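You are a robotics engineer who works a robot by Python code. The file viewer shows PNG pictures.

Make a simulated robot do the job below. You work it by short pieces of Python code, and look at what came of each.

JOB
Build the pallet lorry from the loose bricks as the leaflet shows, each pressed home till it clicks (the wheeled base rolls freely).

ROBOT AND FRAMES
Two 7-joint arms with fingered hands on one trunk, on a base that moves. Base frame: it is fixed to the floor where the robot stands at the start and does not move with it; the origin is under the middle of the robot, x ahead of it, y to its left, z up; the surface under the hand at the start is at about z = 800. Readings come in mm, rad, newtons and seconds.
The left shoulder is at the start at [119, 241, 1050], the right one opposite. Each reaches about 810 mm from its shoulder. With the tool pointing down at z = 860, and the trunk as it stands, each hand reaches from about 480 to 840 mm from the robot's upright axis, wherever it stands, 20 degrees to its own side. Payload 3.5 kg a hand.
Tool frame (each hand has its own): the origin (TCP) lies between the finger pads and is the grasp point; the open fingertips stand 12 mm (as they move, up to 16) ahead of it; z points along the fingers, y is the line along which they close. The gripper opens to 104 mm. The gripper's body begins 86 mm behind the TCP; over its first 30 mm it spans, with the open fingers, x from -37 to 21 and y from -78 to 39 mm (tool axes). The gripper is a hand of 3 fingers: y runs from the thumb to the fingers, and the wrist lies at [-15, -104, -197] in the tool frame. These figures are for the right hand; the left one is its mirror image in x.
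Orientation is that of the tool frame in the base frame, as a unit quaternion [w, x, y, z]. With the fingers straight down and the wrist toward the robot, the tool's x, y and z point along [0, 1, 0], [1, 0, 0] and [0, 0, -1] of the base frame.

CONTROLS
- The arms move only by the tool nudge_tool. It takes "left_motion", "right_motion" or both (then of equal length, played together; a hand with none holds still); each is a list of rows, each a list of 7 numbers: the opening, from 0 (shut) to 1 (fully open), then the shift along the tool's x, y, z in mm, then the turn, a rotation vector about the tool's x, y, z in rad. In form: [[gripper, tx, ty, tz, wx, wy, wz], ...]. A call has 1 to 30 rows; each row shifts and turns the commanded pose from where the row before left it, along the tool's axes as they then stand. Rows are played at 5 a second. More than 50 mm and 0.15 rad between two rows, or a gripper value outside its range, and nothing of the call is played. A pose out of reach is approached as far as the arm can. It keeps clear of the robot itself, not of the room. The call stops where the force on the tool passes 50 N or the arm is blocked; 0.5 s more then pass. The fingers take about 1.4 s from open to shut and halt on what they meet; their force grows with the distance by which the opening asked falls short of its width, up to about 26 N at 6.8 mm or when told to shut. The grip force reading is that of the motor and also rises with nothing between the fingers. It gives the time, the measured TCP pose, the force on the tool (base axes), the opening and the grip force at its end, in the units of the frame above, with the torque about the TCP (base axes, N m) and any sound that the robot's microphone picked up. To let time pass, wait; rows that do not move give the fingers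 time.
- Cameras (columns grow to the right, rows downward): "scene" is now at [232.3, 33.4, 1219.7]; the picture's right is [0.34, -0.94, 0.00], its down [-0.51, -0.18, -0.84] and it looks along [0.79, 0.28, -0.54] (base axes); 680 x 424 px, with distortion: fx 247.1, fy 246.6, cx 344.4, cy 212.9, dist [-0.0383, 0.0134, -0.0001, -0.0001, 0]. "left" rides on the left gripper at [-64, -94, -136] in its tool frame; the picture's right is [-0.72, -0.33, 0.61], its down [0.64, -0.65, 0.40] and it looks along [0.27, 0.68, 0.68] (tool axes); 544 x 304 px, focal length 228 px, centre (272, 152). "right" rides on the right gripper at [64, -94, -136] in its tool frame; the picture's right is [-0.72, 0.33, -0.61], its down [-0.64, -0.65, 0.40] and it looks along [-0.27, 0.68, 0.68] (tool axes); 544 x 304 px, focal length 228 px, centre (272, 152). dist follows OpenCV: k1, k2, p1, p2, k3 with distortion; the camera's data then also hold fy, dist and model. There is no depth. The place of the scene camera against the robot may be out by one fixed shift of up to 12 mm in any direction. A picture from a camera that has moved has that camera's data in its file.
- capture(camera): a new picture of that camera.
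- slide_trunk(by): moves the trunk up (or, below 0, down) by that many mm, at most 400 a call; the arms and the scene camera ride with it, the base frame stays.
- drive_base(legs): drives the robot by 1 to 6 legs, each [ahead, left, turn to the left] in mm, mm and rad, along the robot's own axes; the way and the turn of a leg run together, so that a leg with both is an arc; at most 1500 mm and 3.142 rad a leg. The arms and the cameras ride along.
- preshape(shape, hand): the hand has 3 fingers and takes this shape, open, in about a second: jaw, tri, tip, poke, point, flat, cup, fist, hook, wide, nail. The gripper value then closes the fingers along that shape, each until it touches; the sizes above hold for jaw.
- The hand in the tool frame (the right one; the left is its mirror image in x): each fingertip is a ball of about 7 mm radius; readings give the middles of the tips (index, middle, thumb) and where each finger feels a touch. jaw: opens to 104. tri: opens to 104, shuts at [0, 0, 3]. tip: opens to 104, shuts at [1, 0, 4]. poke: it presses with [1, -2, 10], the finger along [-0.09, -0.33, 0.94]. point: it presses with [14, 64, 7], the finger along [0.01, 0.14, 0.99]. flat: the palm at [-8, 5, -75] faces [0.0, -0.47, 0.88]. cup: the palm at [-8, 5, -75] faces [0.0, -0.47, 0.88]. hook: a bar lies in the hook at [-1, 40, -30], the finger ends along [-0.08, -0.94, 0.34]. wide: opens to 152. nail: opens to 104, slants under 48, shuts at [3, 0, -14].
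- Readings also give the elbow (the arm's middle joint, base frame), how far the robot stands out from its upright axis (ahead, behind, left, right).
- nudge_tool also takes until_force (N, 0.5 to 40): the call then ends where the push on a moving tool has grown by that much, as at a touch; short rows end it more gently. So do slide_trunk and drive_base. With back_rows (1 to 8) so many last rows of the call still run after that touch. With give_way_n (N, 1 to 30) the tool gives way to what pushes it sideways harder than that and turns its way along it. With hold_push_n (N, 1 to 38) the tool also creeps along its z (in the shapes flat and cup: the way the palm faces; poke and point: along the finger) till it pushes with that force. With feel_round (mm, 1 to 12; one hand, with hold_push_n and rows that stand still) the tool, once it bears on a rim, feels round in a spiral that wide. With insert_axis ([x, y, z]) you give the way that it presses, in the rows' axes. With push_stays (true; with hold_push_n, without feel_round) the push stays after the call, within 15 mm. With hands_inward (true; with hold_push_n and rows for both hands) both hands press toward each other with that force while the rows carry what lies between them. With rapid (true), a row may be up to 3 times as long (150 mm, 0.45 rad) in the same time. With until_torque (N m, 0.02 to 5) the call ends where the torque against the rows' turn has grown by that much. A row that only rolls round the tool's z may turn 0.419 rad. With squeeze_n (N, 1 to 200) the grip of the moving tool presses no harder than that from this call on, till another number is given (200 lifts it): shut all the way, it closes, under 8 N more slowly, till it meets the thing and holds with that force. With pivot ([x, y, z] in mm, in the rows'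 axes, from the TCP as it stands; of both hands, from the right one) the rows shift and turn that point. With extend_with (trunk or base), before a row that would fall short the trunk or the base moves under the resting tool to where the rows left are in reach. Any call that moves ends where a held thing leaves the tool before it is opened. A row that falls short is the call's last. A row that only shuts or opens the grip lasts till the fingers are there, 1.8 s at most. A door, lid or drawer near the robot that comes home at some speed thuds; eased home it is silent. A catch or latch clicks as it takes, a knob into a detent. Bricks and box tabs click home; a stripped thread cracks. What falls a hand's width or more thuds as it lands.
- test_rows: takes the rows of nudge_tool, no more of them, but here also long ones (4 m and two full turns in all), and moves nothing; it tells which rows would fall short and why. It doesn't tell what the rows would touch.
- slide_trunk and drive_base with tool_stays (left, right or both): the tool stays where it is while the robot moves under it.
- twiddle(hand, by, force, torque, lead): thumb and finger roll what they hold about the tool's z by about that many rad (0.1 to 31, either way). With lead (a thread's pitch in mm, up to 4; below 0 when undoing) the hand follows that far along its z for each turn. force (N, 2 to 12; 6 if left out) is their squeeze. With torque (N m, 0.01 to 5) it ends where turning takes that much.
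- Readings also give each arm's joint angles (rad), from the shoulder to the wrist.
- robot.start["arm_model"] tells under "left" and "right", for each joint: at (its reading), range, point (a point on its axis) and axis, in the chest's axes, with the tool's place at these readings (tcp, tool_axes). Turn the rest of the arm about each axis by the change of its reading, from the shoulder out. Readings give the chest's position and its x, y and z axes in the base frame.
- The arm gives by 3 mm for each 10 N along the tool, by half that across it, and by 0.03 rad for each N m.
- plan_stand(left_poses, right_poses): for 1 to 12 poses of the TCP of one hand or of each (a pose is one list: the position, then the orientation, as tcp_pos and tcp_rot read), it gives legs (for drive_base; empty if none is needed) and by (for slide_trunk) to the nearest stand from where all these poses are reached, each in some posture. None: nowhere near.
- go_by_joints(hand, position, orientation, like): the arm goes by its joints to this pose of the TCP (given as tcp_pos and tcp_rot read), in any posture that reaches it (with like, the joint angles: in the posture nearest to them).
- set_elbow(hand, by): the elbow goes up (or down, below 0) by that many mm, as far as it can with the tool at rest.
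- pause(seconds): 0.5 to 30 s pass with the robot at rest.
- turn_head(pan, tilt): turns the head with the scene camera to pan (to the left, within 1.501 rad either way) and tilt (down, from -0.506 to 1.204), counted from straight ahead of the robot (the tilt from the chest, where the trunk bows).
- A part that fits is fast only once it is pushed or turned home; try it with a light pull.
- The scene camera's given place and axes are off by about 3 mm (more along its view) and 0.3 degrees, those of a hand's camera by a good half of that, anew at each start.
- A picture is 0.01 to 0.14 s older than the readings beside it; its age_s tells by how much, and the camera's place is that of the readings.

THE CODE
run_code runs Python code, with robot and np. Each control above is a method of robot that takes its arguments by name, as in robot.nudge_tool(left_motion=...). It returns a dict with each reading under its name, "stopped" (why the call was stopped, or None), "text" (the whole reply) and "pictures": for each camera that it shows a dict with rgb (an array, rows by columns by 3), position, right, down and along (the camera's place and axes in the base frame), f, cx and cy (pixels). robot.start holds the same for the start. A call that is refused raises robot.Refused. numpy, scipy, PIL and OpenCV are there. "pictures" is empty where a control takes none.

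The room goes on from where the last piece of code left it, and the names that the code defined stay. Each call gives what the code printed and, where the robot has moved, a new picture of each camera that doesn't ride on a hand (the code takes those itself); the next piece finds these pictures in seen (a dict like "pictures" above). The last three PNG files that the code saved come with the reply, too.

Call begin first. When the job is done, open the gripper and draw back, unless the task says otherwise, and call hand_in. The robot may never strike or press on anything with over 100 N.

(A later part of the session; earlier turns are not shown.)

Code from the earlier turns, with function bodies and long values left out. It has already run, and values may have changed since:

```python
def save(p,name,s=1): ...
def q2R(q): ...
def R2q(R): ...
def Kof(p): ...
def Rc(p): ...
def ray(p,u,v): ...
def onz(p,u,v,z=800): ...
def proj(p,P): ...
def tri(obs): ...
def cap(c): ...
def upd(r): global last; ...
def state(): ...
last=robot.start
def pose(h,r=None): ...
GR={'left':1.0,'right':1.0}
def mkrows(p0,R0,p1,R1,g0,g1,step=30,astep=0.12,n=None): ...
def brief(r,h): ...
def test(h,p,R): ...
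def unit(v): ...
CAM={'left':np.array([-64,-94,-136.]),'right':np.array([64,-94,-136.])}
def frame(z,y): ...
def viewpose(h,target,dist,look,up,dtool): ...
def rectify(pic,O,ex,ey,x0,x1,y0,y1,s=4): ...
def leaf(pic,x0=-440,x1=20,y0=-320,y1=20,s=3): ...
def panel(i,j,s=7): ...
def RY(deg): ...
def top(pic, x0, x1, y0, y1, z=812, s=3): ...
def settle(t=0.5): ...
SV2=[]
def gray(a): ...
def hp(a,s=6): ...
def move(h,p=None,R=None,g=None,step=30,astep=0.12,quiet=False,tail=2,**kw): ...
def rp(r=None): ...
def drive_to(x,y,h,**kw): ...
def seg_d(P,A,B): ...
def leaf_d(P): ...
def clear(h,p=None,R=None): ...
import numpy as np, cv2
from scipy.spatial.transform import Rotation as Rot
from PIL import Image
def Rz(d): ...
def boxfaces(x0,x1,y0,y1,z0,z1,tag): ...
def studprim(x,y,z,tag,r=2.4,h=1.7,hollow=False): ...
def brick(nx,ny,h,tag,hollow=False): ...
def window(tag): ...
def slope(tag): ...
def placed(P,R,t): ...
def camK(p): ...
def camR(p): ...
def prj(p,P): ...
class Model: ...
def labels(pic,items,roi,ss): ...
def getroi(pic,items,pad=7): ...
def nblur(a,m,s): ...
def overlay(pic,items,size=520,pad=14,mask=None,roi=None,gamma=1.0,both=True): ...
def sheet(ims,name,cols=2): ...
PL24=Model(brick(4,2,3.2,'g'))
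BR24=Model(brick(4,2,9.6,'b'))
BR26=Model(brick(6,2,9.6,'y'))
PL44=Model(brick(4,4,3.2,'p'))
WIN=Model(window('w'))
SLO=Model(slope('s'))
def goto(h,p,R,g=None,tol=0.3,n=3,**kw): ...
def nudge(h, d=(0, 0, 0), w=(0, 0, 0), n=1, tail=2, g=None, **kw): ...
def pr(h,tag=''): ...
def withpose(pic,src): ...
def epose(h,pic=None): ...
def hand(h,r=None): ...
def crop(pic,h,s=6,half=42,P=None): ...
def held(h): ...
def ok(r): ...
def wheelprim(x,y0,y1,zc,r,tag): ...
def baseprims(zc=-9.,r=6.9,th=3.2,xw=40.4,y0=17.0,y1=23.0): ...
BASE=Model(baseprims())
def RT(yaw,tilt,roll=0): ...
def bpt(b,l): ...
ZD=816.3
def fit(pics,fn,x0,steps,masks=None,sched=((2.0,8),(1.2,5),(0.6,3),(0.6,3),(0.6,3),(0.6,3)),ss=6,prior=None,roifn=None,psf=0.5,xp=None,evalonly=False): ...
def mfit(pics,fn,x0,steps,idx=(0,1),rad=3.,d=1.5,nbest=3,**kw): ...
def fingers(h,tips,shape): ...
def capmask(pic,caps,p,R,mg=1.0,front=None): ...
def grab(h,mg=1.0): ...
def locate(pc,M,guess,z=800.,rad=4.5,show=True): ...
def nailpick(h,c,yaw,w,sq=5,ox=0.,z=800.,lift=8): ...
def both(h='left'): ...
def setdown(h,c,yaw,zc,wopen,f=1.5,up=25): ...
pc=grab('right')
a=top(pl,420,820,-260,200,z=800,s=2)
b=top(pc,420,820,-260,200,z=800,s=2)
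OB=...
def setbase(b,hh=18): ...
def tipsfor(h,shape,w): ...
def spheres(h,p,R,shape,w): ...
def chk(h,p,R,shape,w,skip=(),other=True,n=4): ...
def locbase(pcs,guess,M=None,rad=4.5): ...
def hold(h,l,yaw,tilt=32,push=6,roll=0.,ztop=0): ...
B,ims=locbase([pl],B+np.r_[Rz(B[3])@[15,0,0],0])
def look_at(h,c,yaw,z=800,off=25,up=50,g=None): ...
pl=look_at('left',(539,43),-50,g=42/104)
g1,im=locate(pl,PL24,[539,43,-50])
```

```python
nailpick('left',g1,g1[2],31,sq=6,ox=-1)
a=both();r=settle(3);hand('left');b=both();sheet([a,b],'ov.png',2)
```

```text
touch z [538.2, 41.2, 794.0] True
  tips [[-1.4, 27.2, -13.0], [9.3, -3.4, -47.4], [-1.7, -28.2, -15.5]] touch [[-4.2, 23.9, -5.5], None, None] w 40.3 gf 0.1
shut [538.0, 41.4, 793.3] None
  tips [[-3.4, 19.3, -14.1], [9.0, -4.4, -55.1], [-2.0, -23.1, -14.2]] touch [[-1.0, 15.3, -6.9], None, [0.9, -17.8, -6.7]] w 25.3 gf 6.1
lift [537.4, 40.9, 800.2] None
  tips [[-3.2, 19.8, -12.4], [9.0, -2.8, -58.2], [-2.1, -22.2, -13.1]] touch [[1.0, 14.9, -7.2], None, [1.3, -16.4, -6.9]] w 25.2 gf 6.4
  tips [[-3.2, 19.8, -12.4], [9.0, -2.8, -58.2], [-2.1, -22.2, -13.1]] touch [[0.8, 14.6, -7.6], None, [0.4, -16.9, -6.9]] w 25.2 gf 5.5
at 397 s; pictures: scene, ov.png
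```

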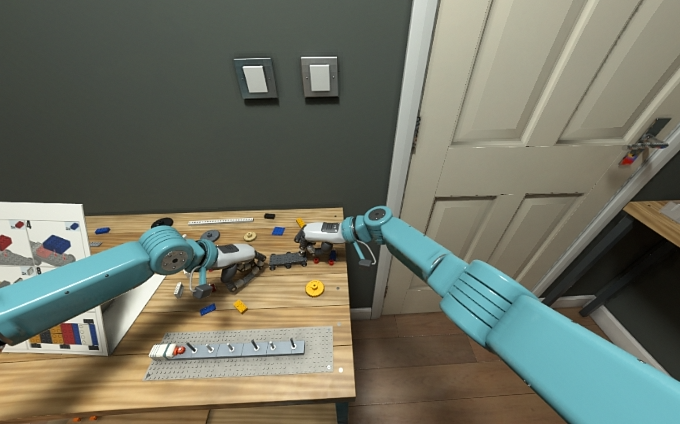

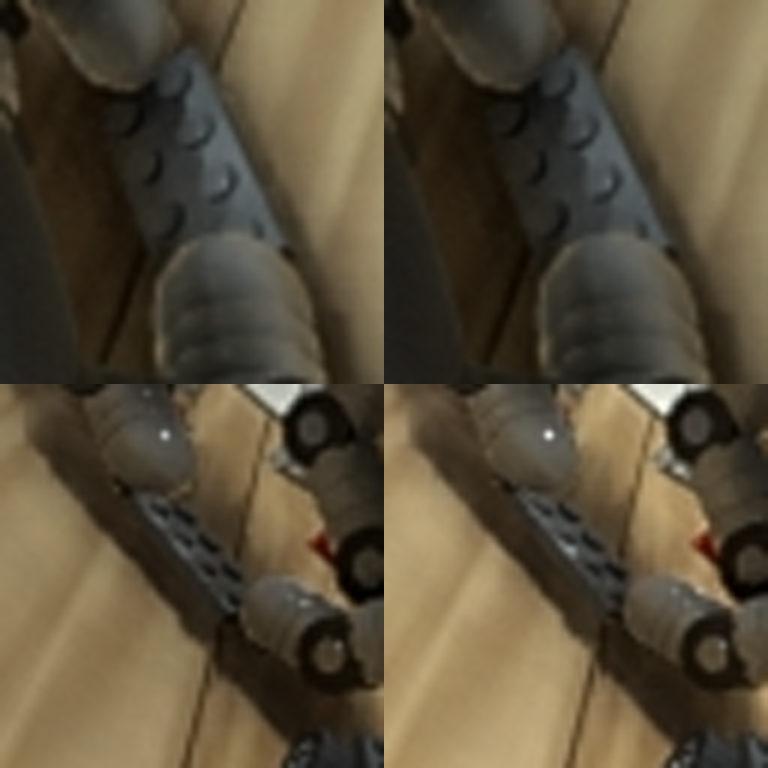

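```python
# lorry frame: x toward the rear, z up from the deck. part: (model, yaw, (x,y,z), (hx,hy,h))
def colx(c0,n): return 48-8*c0-4*n
PARTS={'plate1':(PL24,90,(colx(0,2),0,0),(8,16,3.2)),'plate2':(PL24,90,(colx(4,2),0,0),(8,16,3.2)),
'red':(BR24,90,(colx(6,2),0,0),(8,16,9.6)),'blueA':(BR24,90,(colx(8,2),0,0),(8,16,9.6)),'blueB':(BR24,90,(colx(10,2),0,0),(8,16,9.6)),
'yelA':(BR26,0,(24,8,3.2),(24,8,9.6)),'yelB':(BR26,0,(24,-8,3.2),(24,8,9.6)),'black':(BR24,90,(colx(2,2),0,12.8),(8,16,9.6)),
'winA':(WIN,90,(colx(8,1),0,9.6),(4,16,19.2)),'winB':(WIN,90,(colx(11,1),0,9.6),(4,16,19.2)),'roof':(PL44,0,(colx(8,4),0,28.8),(16,16,3.2)),
'slope':(SLO,-90,(colx(9,2),0,32.0),(8,16,9.6))}
BUILT=[]
def order(names,cam):
    bx={}
    for n in names:
        _,_,c,(a,b,h)=PARTS[n];bx[n]=(np.array([c[0]-a,c[1]-b,c[2]]),np.array([c[0]+a,c[1]+b,c[2]+h]))
    def before(a,b):
        v=[]
        for k in range(3):
            if bx[a][1][k]<=bx[b][0][k]+1e-6: v.append(cam[k]>bx[b][0][k])
            elif bx[b][1][k]<=bx[a][0][k]+1e-6: v.append(cam[k]<bx[a][0][k])
        return len(v)>0 and all(v)
    rem=list(names);out=[]
    while rem:
        n=next((a for a in rem if not any(before(b,a) for b in rem if b!=a)),rem[0]);out.append(n);rem.remove(n)
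    return out
def rv(d): return Rot.from_rotvec(np.radians(d)).as_matrix()
def scene_items(pic,Bp,name=None,d=None,tilt=(0,0)):
    RB=Rz(Bp[3])@rv([tilt[0],tilt[1],0]);t=np.array(Bp[:3]);cam=RB.T@(np.array(pic['position'])-t)
    it=[(BASE,RB,t)];names=[n for n in BUILT if n!=name]+([name] if name else [])
    for n in order(names,cam):
        M,yw,c,_=PARTS[n]
        if n==name: it.append((M,RB@rv(d[3:6])@Rz(yw),t+RB@(np.array(c)+d[:3])))
        else: it.append((M,RB@Rz(yw),t+RB@np.array(c,float)))
    return it
def boxmask(pic,R,t,a,b,z0,z1):
    V=np.array([[x,y,z] for x in(-a,a) for y in(-b,b) for z in(z0,z1)])@R.T+t
    m=np.ones(pic['rgb'].shape[:2],np.uint8);cv2.fillConvexPoly(m,cv2.convexHull(prj(pic,V).round().astype(np.int32)),0);return m
def fitlorry(pic,Bg,name=None,d=None,rad=3):
    m=pic['mask'].copy()
    if name:
        _,_,c,(a,b,h)=PARTS[name];m&=boxmask(pic,Rz(Bg[3]),bpt(Bg,np.array(c)+d[:3]),a+2.5,b+2.5,-1.5,h+3.5)
    sv=list(BUILT);BUILT[:]=[n for n in sv if n!=name]
    try:
        f=lambda y,k:(pic,scene_items(pic,y))
        x,sd,co=mfit([pic],f,Bg,[.3,.3,.3,.4],rad=rad,nbest=1,masks=[m],prior=[5,5,0.5,2])
    finally: BUILT[:]=sv
    return x,sd,co
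def measure(name,d0,pics=None,prior=(3,3,2,10,10,6),rad=1.5,Bs=None,show=True,size=560):
    global B,LASTM
    pics=pics or [grab('left'),grab('right')];d0=np.array(d0,float)
    if Bs is None:
        Bs=[]
        for p in pics:
            x,sd,co=fitlorry(p,B,name,d0);Bs.append(x);print('  lorry by',p['h'],x,sd,co)
    M=PARTS[name][0]
    def f(y,k): return pics[k],scene_items(pics[k],Bs[k],name,y)
    def rf(items):
        _,yw,c,_=PARTS[name];return [min([i for i in items if i[0] is M],key=lambda i:np.linalg.norm(i[2]-bpt(B,np.array(c)+d0[:3])))]
    d,sd,co=mfit(pics,f,d0,[.25,.25,.25,1.5,1.5,1],rad=rad,nbest=2,prior=prior,roifn=rf)
    print('  part',name,'d',d,'sd',sd,co)
    if show: sheet([overlay(p,f(d,k)[1],roi=getroi(p,rf(f(d,k)[1]),16),mask=p['mask'],gamma=0.6,size=size) for k,p in enumerate(pics)],'ov.png',1)
    LASTM=(pics,Bs,d);return d,Bs
ok(nudge('left',(0,0,22),n=3))
R=RY(B[3]-90)
p=bpt(B,(40,0,7))-R@np.array([-1,-1,-6.3])
ok(move('left',p+[0,0,5],R,step=12,astep=0.1,quiet=True));ok(move('left',p,R,step=5,tail=3));hand('left')
d,Bs=measure('plate1',[0,0,7,0,0,0],rad=3)
```

```text
left t 401.4 pos [578.6, -21.6, 816.4] q [0.002, 0.728, 0.686, 0.001] F [-0.8, -0.4, 0.2] w 25.5 gf 6.2 stop None
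   > left joints allow a turn about the tool's z of: [1.745, -1.571]
  tips [[-3.0, 18.2, -14.1], [9.1, -1.4, -59.3], [-2.4, -23.1, -14.0]] touch [[1.2, 13.4, -8.2], None, [1.4, -16.5, -5.4]] w 25.5 gf 6.2
  lorry by left [575.57 -59.38 815.82  86.62] [0.07 0.03 0.1  0.05] [0.75]
  lorry by right [574.29 -57.2  816.13  86.44] [0.13 0.19 0.1  0.08] [0.66]
  part plate1 d [-2.35 -0.08  5.08 -0.94 -0.55 -0.21] sd [0.1  0.14 0.1  0.5  0.63 0.46] [0.814, 0.468]
at 401 s; pictures: scene, ov.png
```

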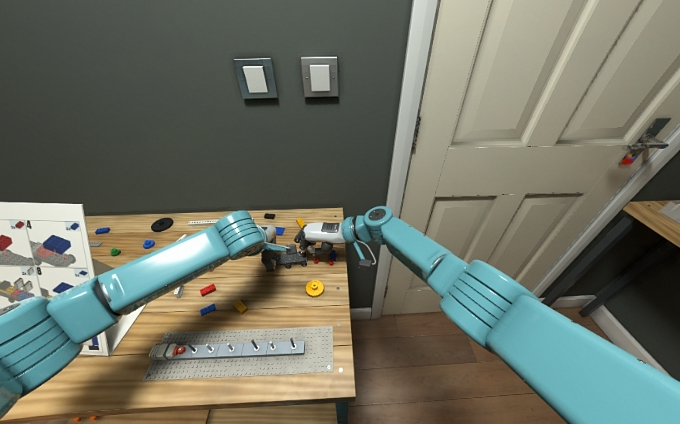

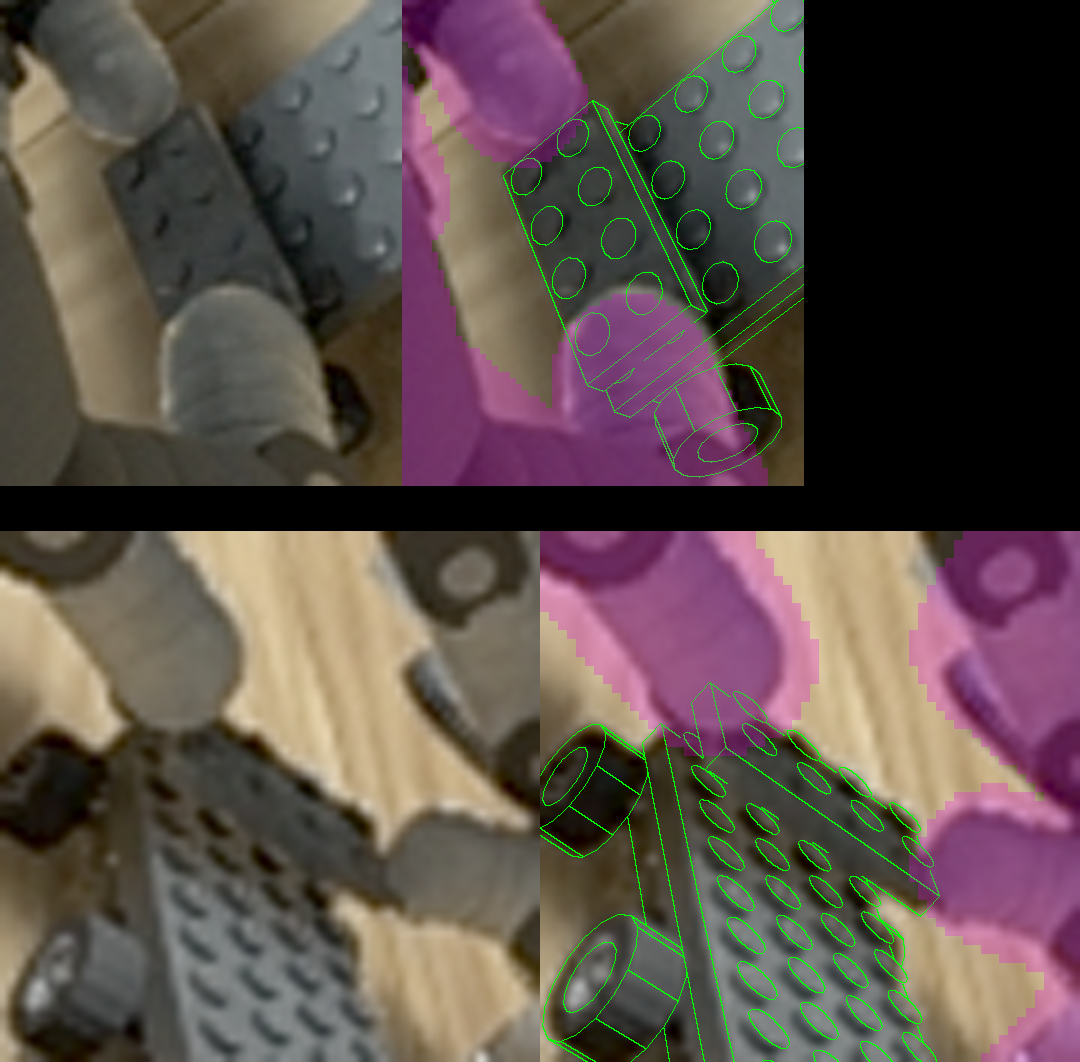

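```python
def corr(h,dl,dyaw=0.,tail=3,**kw):
    return nudge(h,Rz(B[3])@np.array(dl,float),w=(0,0,np.radians(dyaw)),tail=tail,**kw)
B[:2]=Bs[0][:2];B[3]=86.5
r=corr('left',(2.35,0.08,-2.4));brief(r,'left');hand('left')
d,Bs=measure('plate1',[0,0,2.7,0,0,0])
```

```text
left t 402.3 pos [577.6, -16.5, 813.6] q [-0.002, 0.728, 0.685, -0.001] F [0.0, 0.1, 0.2] w 25.5 gf 6.3 stop None
   > left joints allow a turn about the tool's z of: [1.745, -1.571]
  tips [[-3.0, 18.2, -14.1], [9.1, -1.4, -59.3], [-2.4, -23.1, -14.0]] touch [[1.0, 14.1, -8.0], None, [0.9, -17.3, -6.0]] w 25.5 gf 6.3
  lorry by left [575.9  -59.11 815.95  86.61] [0.07 0.03 0.1  0.05] [0.742]
  lorry by right [574.27 -57.21 816.15  86.42] [0.12 0.18 0.09 0.07] [0.617]
  part plate1 d [ 1.1   0.24  2.64 -3.2  -2.52 -3.04] sd [0.12 0.17 0.12 0.7  0.89 0.58] [0.818, 0.465]
at 402 s; pictures: scene, ov.png
```

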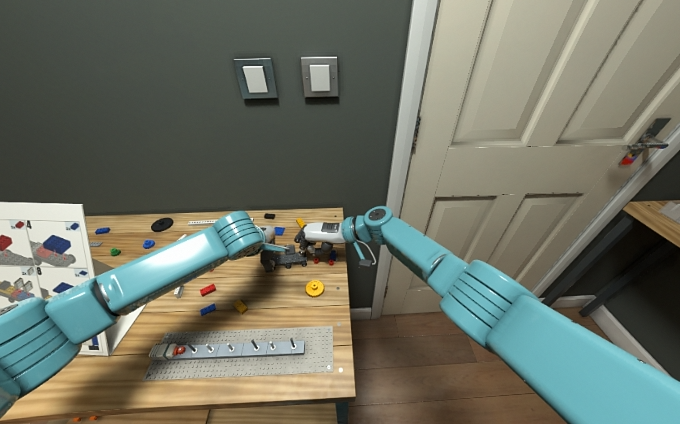

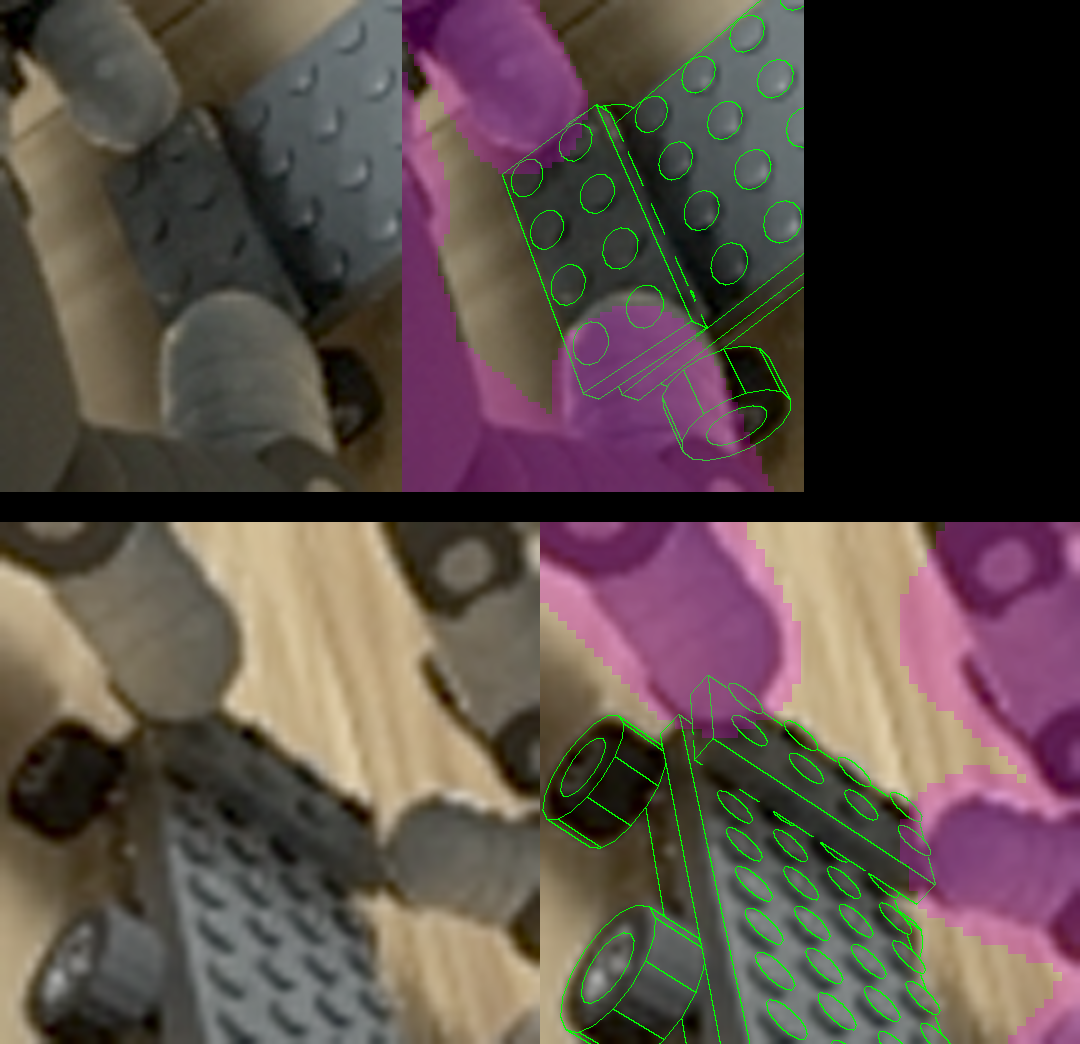

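```python
r=corr('left',(-0.7,-0.1,0),dyaw=1.0)
r=nudge('left',(0,0,-5),n=10,tail=0,until_force=2);brief(r,'left');hand('left');brief(r,'right')
settle();d,Bs=measure('plate1',[0,0,1.7,0,0,0],prior=(3,3,1,2,2,3))
```

```text
left t 405.3 pos [578.8, -18.6, 812.7] q [-0.001, 0.724, 0.69, -0.001] F [0.6, 0.0, -0.7] w 25.1 gf 5.3 stop stopped in row 7 (left hand): the force on the tool changed by as much as was asked; the commanded pose now lies on the row's line, as far along as the tool got
   > left joints allow a turn about the tool's z of: [1.745, -1.571]
   > stopped in row 7 (left hand): the force on the tool changed by as much as was asked; the commanded pose now lies on the row's line, as far along as the tool got
  tips [[-2.8, 18.8, -13.4], [9.1, -1.4, -59.3], [-2.8, -23.6, -14.2]] touch [[0.8, 14.9, -8.9], None, [1.1, -17.6, -7.4]] w 25.1 gf 5.3
right t 405.3 pos [575.1, -97.6, 821.8] q [0.048, 0.168, 0.946, 0.273] F [-0.3, 0.0, 5.4] w 0.0 gf 0.1 stop stopped in row 7 (left hand): the force on the tool changed by as much as was asked; the commanded pose now lies on the row's line, as far along as the tool got
   > left joints allow a turn about the tool's z of: [1.745, -1.571]
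   > stopped in row 7 (left hand): the force on the tool changed by as much as was asked; the commanded pose now lies on the row's line, as far along as the tool got
  lorry by left [576.4  -59.37 816.14  86.69] [0.07 0.03 0.1  0.05] [0.742]
  lorry by right [574.1  -57.7  816.27  86.44] [0.13 0.19 0.1  0.08] [0.61]
  part plate1 d [-1.49  1.22  1.8  -0.86 -3.72 -1.17] sd [0.12 0.16 0.12 0.62 0.72 0.46] [0.745, 0.522]
at 406 s; pictures: scene, ov.png
```

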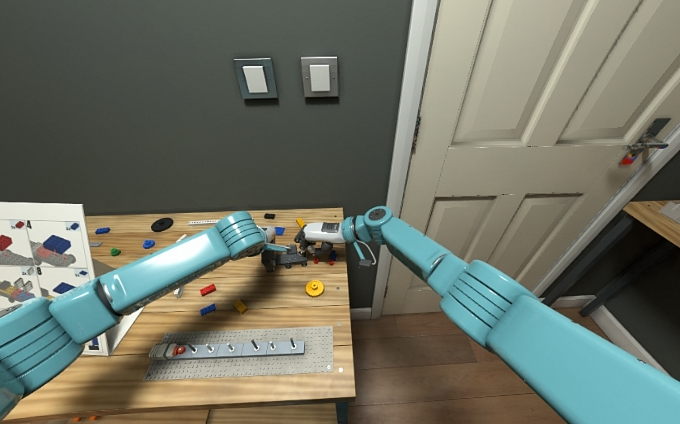

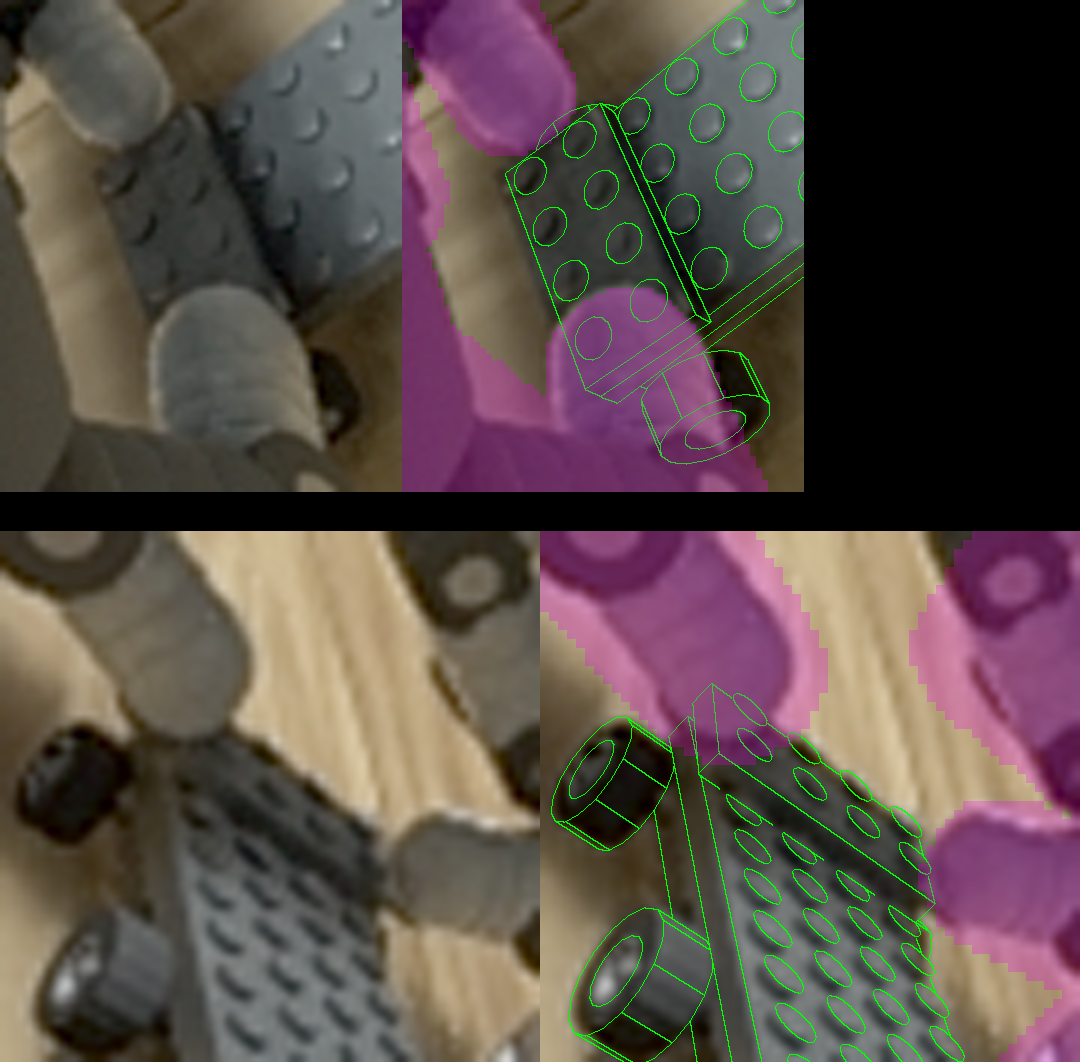

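```python
r=corr('left',(1.0,-0.8,0.3),squeeze_n=10);hand('left')
r=upd(robot.nudge_tool(left_motion=[[0,0,0,0,0,0,0]]*3,hold_push_n=14,feel_round=3));brief(r,'left');hand('left');brief(r,'right');hand('right')
settle();d,Bs=measure('plate1',[0,0,0.8,0,0,0],prior=(3,3,1,2,2,3))
```

```text
tips [[-2.3, 20.6, -13.2], [9.1, -1.4, -59.3], [-2.2, -22.0, -13.8]] touch [[2.7, 15.0, -6.2], None, [1.8, -16.6, -6.3]] w 24.8 gf 10.2
left t 423.9 pos [579.5, -18.2, 809.7] q [-0.001, 0.724, 0.689, 0.0] F [-3.7, 0.3, 2.1] w 25.8 gf 10.5 stop None
   > left joints allow a turn about the tool's z of: [1.745, -1.571]
   > the left tool went since the first touch: [0.2, 0.1, -0.1]
  tips [[-2.2, 19.1, -14.3], [9.1, -1.4, -59.3], [-2.2, -23.0, -13.8]] touch [[1.3, 15.4, -7.9], None, [0.8, -17.2, -7.2]] w 25.8 gf 10.5
right t 423.9 pos [575.1, -98.1, 821.8] q [0.049, 0.17, 0.946, 0.273] F [-0.4, -1.4, 6.9] w 0.0 gf 0.0 stop None
   > left joints allow a turn about the tool's z of: [1.745, -1.571]
   > the left tool went since the first touch: [0.2, 0.1, -0.1]
  tips [[2.1, 4.0, 3.9], [-9.2, -4.2, -47.2], [6.2, -3.4, -41.2]] touch [[2.9, 6.4, 10.1], None, None] w 0.0 gf 0.0
  lorry by left [576.46 -58.64 815.06  85.83] [0.06 0.03 0.09 0.05] [0.729]
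  lorry by right [575.07 -57.08 816.63  85.64] [0.12 0.17 0.09 0.08] [0.578]
  part plate1 d [-0.5  -1.7   0.48 -0.22 -4.9  -0.57] sd [0.13 0.2  0.15 0.73 0.91 0.47] [0.757, 0.573]
at 425 s; pictures: scene, ov.png
```

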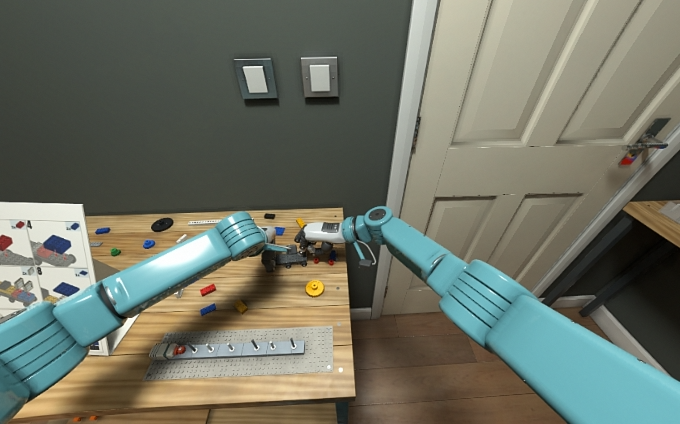

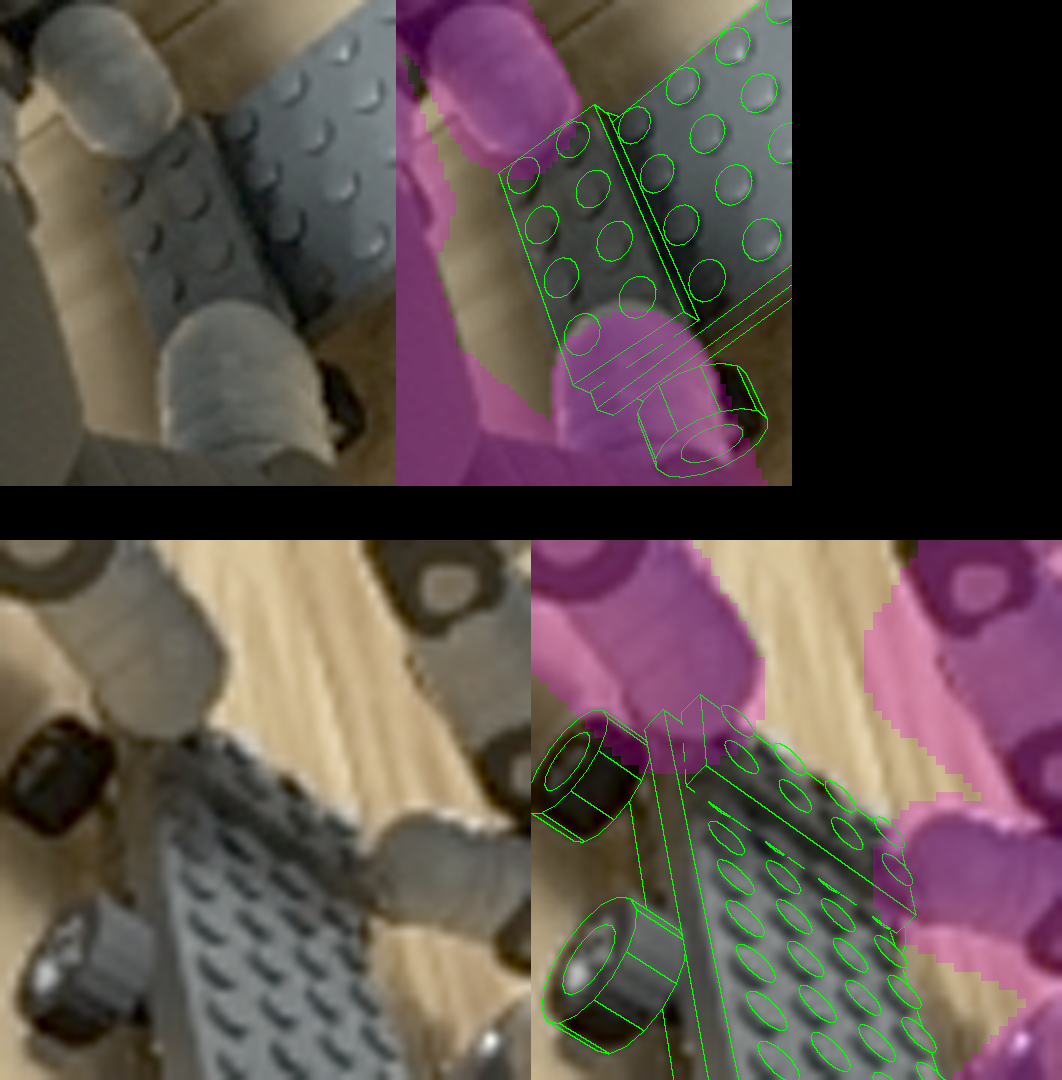

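```python
def grabn(h,n=4):
    ps=[grab(h) for i in range(n)];p=ps[0];p['rgb']=np.mean([q['rgb'].astype(np.float32) for q in ps],0);return p
def upright(pic,P,half=32,s=12,gamma=0.6,size=None):
    # virtual camera that looks at P, with the vertical upright
    o=np.array(pic['position']);v=unit(np.array(P)-o);ex=unit(np.cross(v,[0,0,1]));ey=np.cross(v,ex)
    q=dict(pic);q['rgb']=np.clip(pic['rgb'],0,255)
    a=rectify(q,np.array(P,float),ex,ey,-half,half,-half*0.7,half*0.7,s)
    return (255*(a/255.)**gamma).astype(np.uint8)
print(last['text'])
pl=grabn('left');pc=grabn('right');P=bpt(B,(40,0,2))
sheet([upright(pl,P),upright(pc,P)],'ov.png',2)
```

```text
t: 424.5
left_tcp_pos: [579.5, -18.3, 809.8]
left_tcp_rot: [-0.001, 0.724, 0.689, 0.0]
left_ft_force: [-2.1, 0.7, 3.1]
left_mean force: [-3.43, 0.64, 3.38]
left_wrist_torque: [0.0, -0.01, -0.08]
left_grip_width: 25.8
left_grip_force: 10.2
left_shape: nail
left_fingertips: [[-2.2, 19.1, -14.3], [9.1, -1.4, -59.3], [-2.2, -23.0, -13.8]]
left_touch: [[1.9, 14.9, -8.4], -, [0.5, -16.6, -7.2]]
left_joint angles: [1.107, 0.51, -1.185, 1.536, 0.469, -1.274, 1.103]
left_elbow: [322.2, 234.8, 1015.9]
right_tcp_pos: [575.1, -97.7, 821.9]
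right_tcp_rot: [0.049, 0.17, 0.946, 0.273]
right_ft_force: [0.2, 0.6, 6.0]
right_mean force: [-0.03, 0.08, 6.27]
right_still pressing with: 6
right_wrist_torque: [0.04, 0.0, -0.04]
right_grip_width: 0.0
right_grip_force: 0.1
right_shape: poke
right_fingertips: [[2.1, 4.0, 3.9], [-9.2, -4.2, -47.2], [6.2, -3.4, -41.2]]
right_touch: [[3.3, 5.4, 8.8], -, -]
right_joint angles: [1.15, -0.038, -0.885, 0.483, 1.998, -0.923, -1.588]
right_elbow: [262.4, -336.9, 1017.8]
trunk travel left (down, up): [-265.0, 489.0]
robot x, y, heading: [-41.9, -75.4, -0.158]
stands out: [664.0, 240.0, 439.0, 303.0]
chest position: [15.6, -85.7, 1170.8]
chest axes: [[0.9752, -0.1567, -0.1564], [0.1587, 0.9873, 0.0002], [0.1544, -0.025, 0.9877]]
head pan, tilt: [-0.052, 0.7]
at 425 s; pictures: ov.png
```

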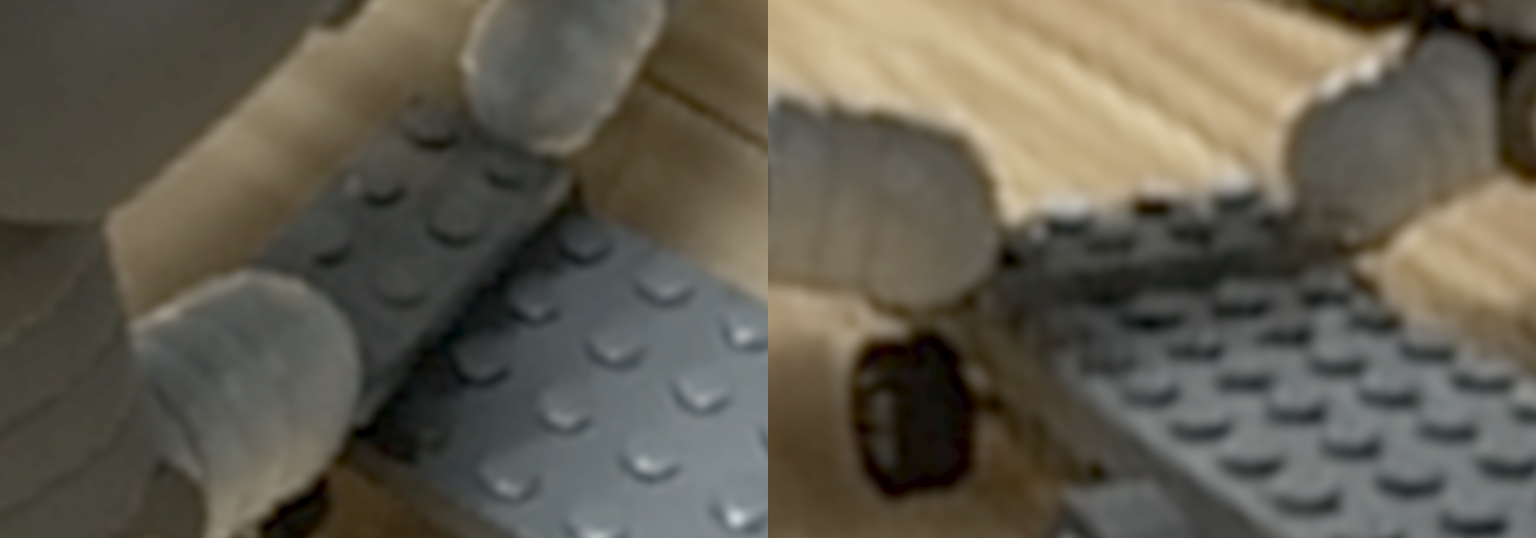

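```python
HEARD=[]
def upd(r):
    global last
    last=r
    for l in r['text'].split('\n'):
        if l.startswith('heard'): print('   !!!',r['t'],l);HEARD.append((r['t'],l))
    return r
r=nudge('left',(0,0,0),g=42/104,tail=2);hand('left')
ok(nudge('left',(0,0,25),n=3))
ok(move('left',bpt(B,(40,0,0))+[10,45,30],None,quiet=True,tail=3))
pl=grabn('left');pc=grabn('right')
d,Bs=measure('plate1',[0,0,0.5,0,0,0],pics=[pl,pc],prior=(3,3,1,5,5,3))
sheet([upright(pl,P),upright(pc,P)],'up.png',2)
```

```text
tips [[-1.7, 28.3, -14.2], [8.5, -4.2, -46.9], [-0.9, -29.5, -14.4]] touch None w 42.2 gf 0.1
  lorry by left [576.69 -59.59 815.72  85.85] [0.04 0.03 0.09 0.04] [0.733]
  lorry by right [576.6  -57.84 817.03  85.54] [0.12 0.18 0.09 0.07] [0.607]
  part plate1 d [ 0.09 -0.24  1.09 -1.54 -1.18 -0.15] sd [0.03 0.04 0.06 0.19 0.4  0.14] [0.465, 0.529]
at 431 s; pictures: scene, ov.png, up.png
```

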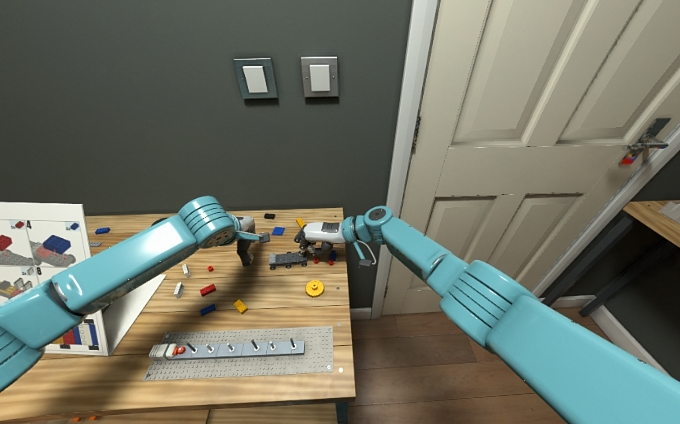

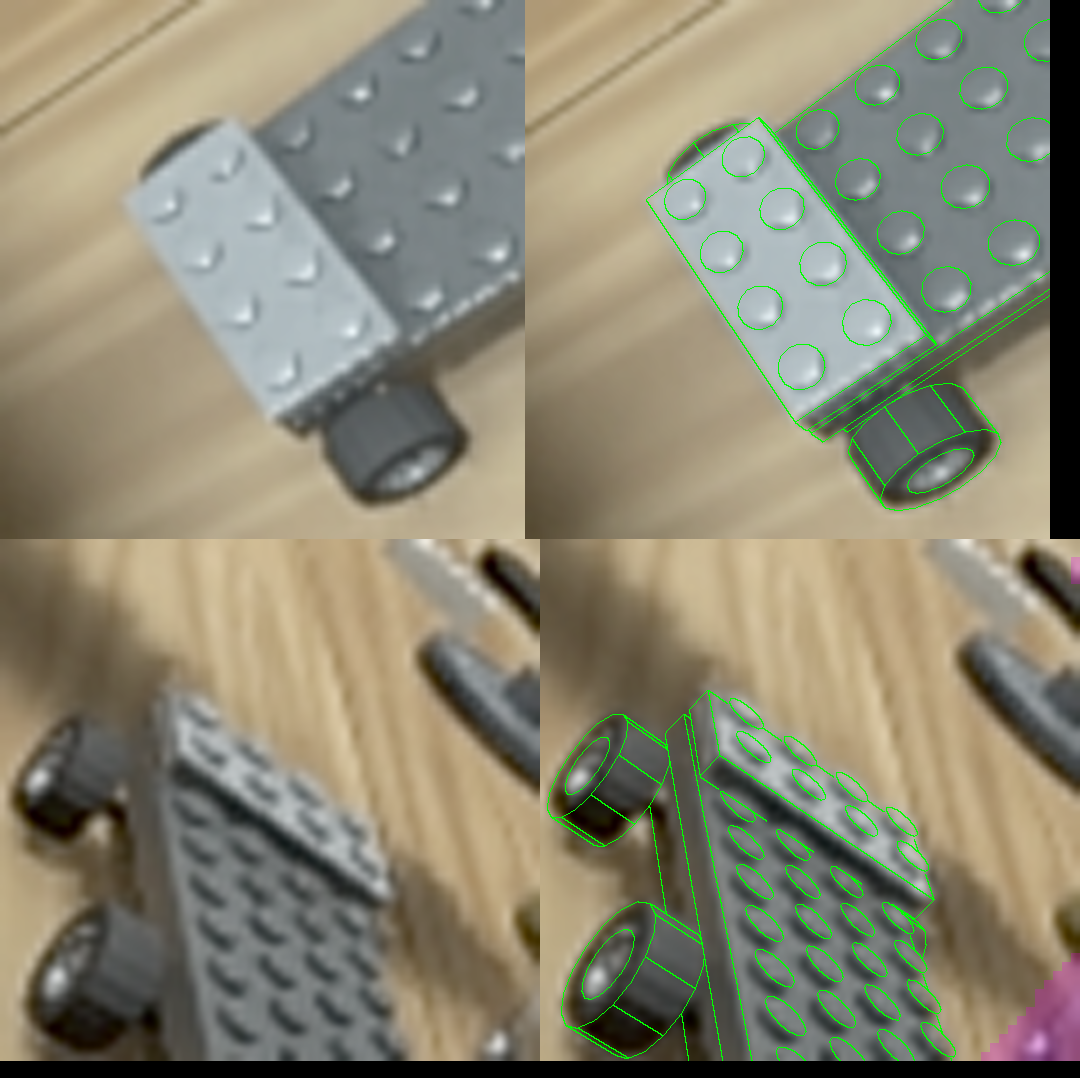

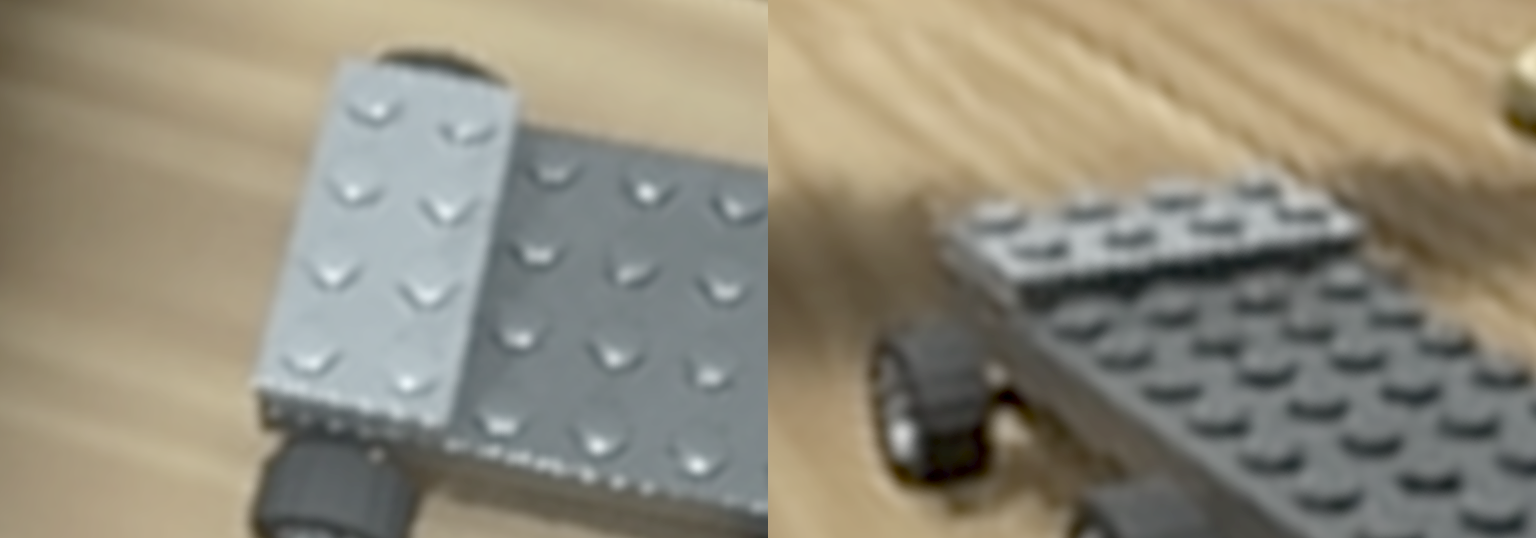

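```python
B[:2]=Bs[0][:2];B[3]=85.7;setbase(B);del OB['plate1']
def press_start(h,l,ztop,yaw,tilt=19):
    s=1 if h=='right' else -1
    R=RT(yaw,tilt,roll=5*s);tp=np.array([2.2*s,-1.5,2.6])
    P=bpt(B,(l[0],l[1],ztop+6))-R@tp
    print('finger dir',R@unit([-0.09*s,-0.33,0.94]));chk(h,P,R,'poke',0,skip=('base','wheels'))
    ok(move(h,P+[0,0,30],R,quiet=True,step=20));ok(move(h,P+[0,0,6],R,quiet=True,step=10,tail=3))
    e=P-pose(h)[0];e[2]=0
    r=nudge(h,np.array([0,0,-12])+e*0.5,n=12,tail=0,until_force=2);print('touch',r[h+'_tcp_pos'],r['stopped'] is not None);hand(h)
def press(h,forces):
    for f in forces:
        n0=len(HEARD);r=upd(robot.nudge_tool(**{h+'_motion':[[GR[h],0,0,0,0,0,0]]*8},hold_push_n=f))
        print(f,r[h+'_tcp_pos'],r[h+'_ft_force'],r[h+'_fingertips'][0],r['stopped'])
        if len(HEARD)>n0 or r['stopped']: break
upd(robot.preshape(shape='poke',hand='left'));GR['left']=1.0
press_start('left',(40,0),3.2+1,-4)
press('left',[6,12,18,24,30])
```

```text
finger dir [-0.    0.01 -1.  ]
chk left [(57.0, 'otherhand'), (76.9, 'motor'), (81.7, 'ygear'), (87.7, 'beige')]
touch [579.5, -17.0, 830.7] True
  tips [[-1.7, 0.4, 2.4], [8.5, -3.1, -47.4], [-6.8, -3.4, -41.2]] touch [[-1.4, -0.6, 8.8], None, None] w 0.0 gf 0.0
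6 [581.1, -17.8, 829.6] [0.1, -0.4, 6.0] [-1.7, 0.4, 2.4] None
12 [581.5, -20.2, 828.2] [-1.6, 1.3, 11.8] [-1.7, 0.4, 2.4] None
18 [581.0, -20.1, 828.4] [-3.9, 0.4, 18.9] [-1.7, 0.4, 2.4] None
24 [582.2, -22.6, 828.1] [-3.0, 1.5, 24.7] [-2.0, 0.1, 2.4] None
30 [580.5, -20.2, 829.0] [-4.7, 3.1, 31.0] [-1.9, 0.7, 3.4] None
at 447 s; pictures: scene
```

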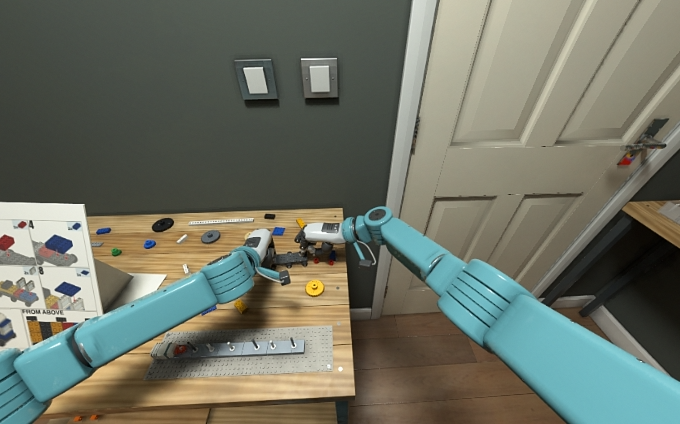

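```python
print(last['text'])
pc0=pc;pl0=pl
pcp=grabn('right')
ok(nudge('left',(0,0,25),n=3))
ok(move('left',bpt(B,(40,0,0))+[10,45,30],RY(-4),quiet=True,tail=3))
pl=grabn('left');pc=grabn('right');P=bpt(B,(40,0,2))
d,Bs=measure('plate1',[0,0,0.5,0,0,0],pics=[pl,pc],prior=(3,3,1,5,5,3))
sheet([upright(pc0,P),upright(pcp,P),upright(pc,P),upright(pl,P)],'up.png',2)
```

```text
t: 446.8
left_tcp_pos: [580.5, -20.2, 829.0]
left_tcp_rot: [0.164, 0.727, 0.662, 0.086]
left_ft_force: [-4.7, 3.1, 31.0]
left_mean force: [-3.87, 2.36, 29.19]
left_wrist_torque: [-0.1, -0.04, -0.03]
left_grip_width: 0.0
left_grip_force: 0.0
left_shape: poke
left_fingertips: [[-1.9, 0.7, 3.4], [8.5, -3.1, -47.4], [-6.8, -3.4, -41.2]]
left_touch: [[-2.4, 0.7, 8.0], -, -]
left_joint angles: [0.92, 0.62, -1.152, 1.751, 0.01, -1.086, 1.333]
left_elbow: [284.7, 269.0, 986.0]
right_tcp_pos: [574.9, -98.7, 823.0]
right_tcp_rot: [0.05, 0.17, 0.946, 0.272]
right_ft_force: [0.7, -2.2, 6.4]
right_mean force: [0.21, -1.98, 5.76]
right_still pressing with: 6
right_wrist_torque: [0.03, -0.03, 0.01]
right_grip_width: 0.0
right_grip_force: 0.1
right_shape: poke
right_fingertips: [[3.0, 2.1, 4.3], [-9.2, -4.2, -47.2], [6.2, -3.4, -41.2]]
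right_touch: [[1.7, 4.4, 10.5], -, -]
right_joint angles: [1.152, -0.047, -0.873, 0.464, 1.99, -0.929, -1.6]
right_elbow: [260.5, -332.8, 1022.2]
left joints allow a turn about the tool's z of: [1.047, -2.618]
trunk travel left (down, up): [-265.0, 489.0]
robot x, y, heading: [-41.9, -75.4, -0.158]
stands out: [637.0, 240.0, 466.0, 303.0]
chest position: [13.0, -85.7, 1171.3]
chest axes: [[0.9756, -0.1567, -0.1538], [0.1587, 0.9873, 0.0007], [0.1517, -0.0251, 0.9881]]
head pan, tilt: [-0.052, 0.7]
  lorry by left [575.48 -59.69 815.97  85.48] [0.04 0.03 0.09 0.03] [0.733]
  lorry by right [575.46 -58.04 815.38  85.5 ] [0.11 0.17 0.09 0.07] [0.596]
  part plate1 d [-0.01 -0.2   0.32  0.79 -0.58  0.08] sd [0.03 0.04 0.06 0.18 0.36 0.15] [0.472, 0.537]
at 451 s; pictures: scene, ov.png, up.png
```

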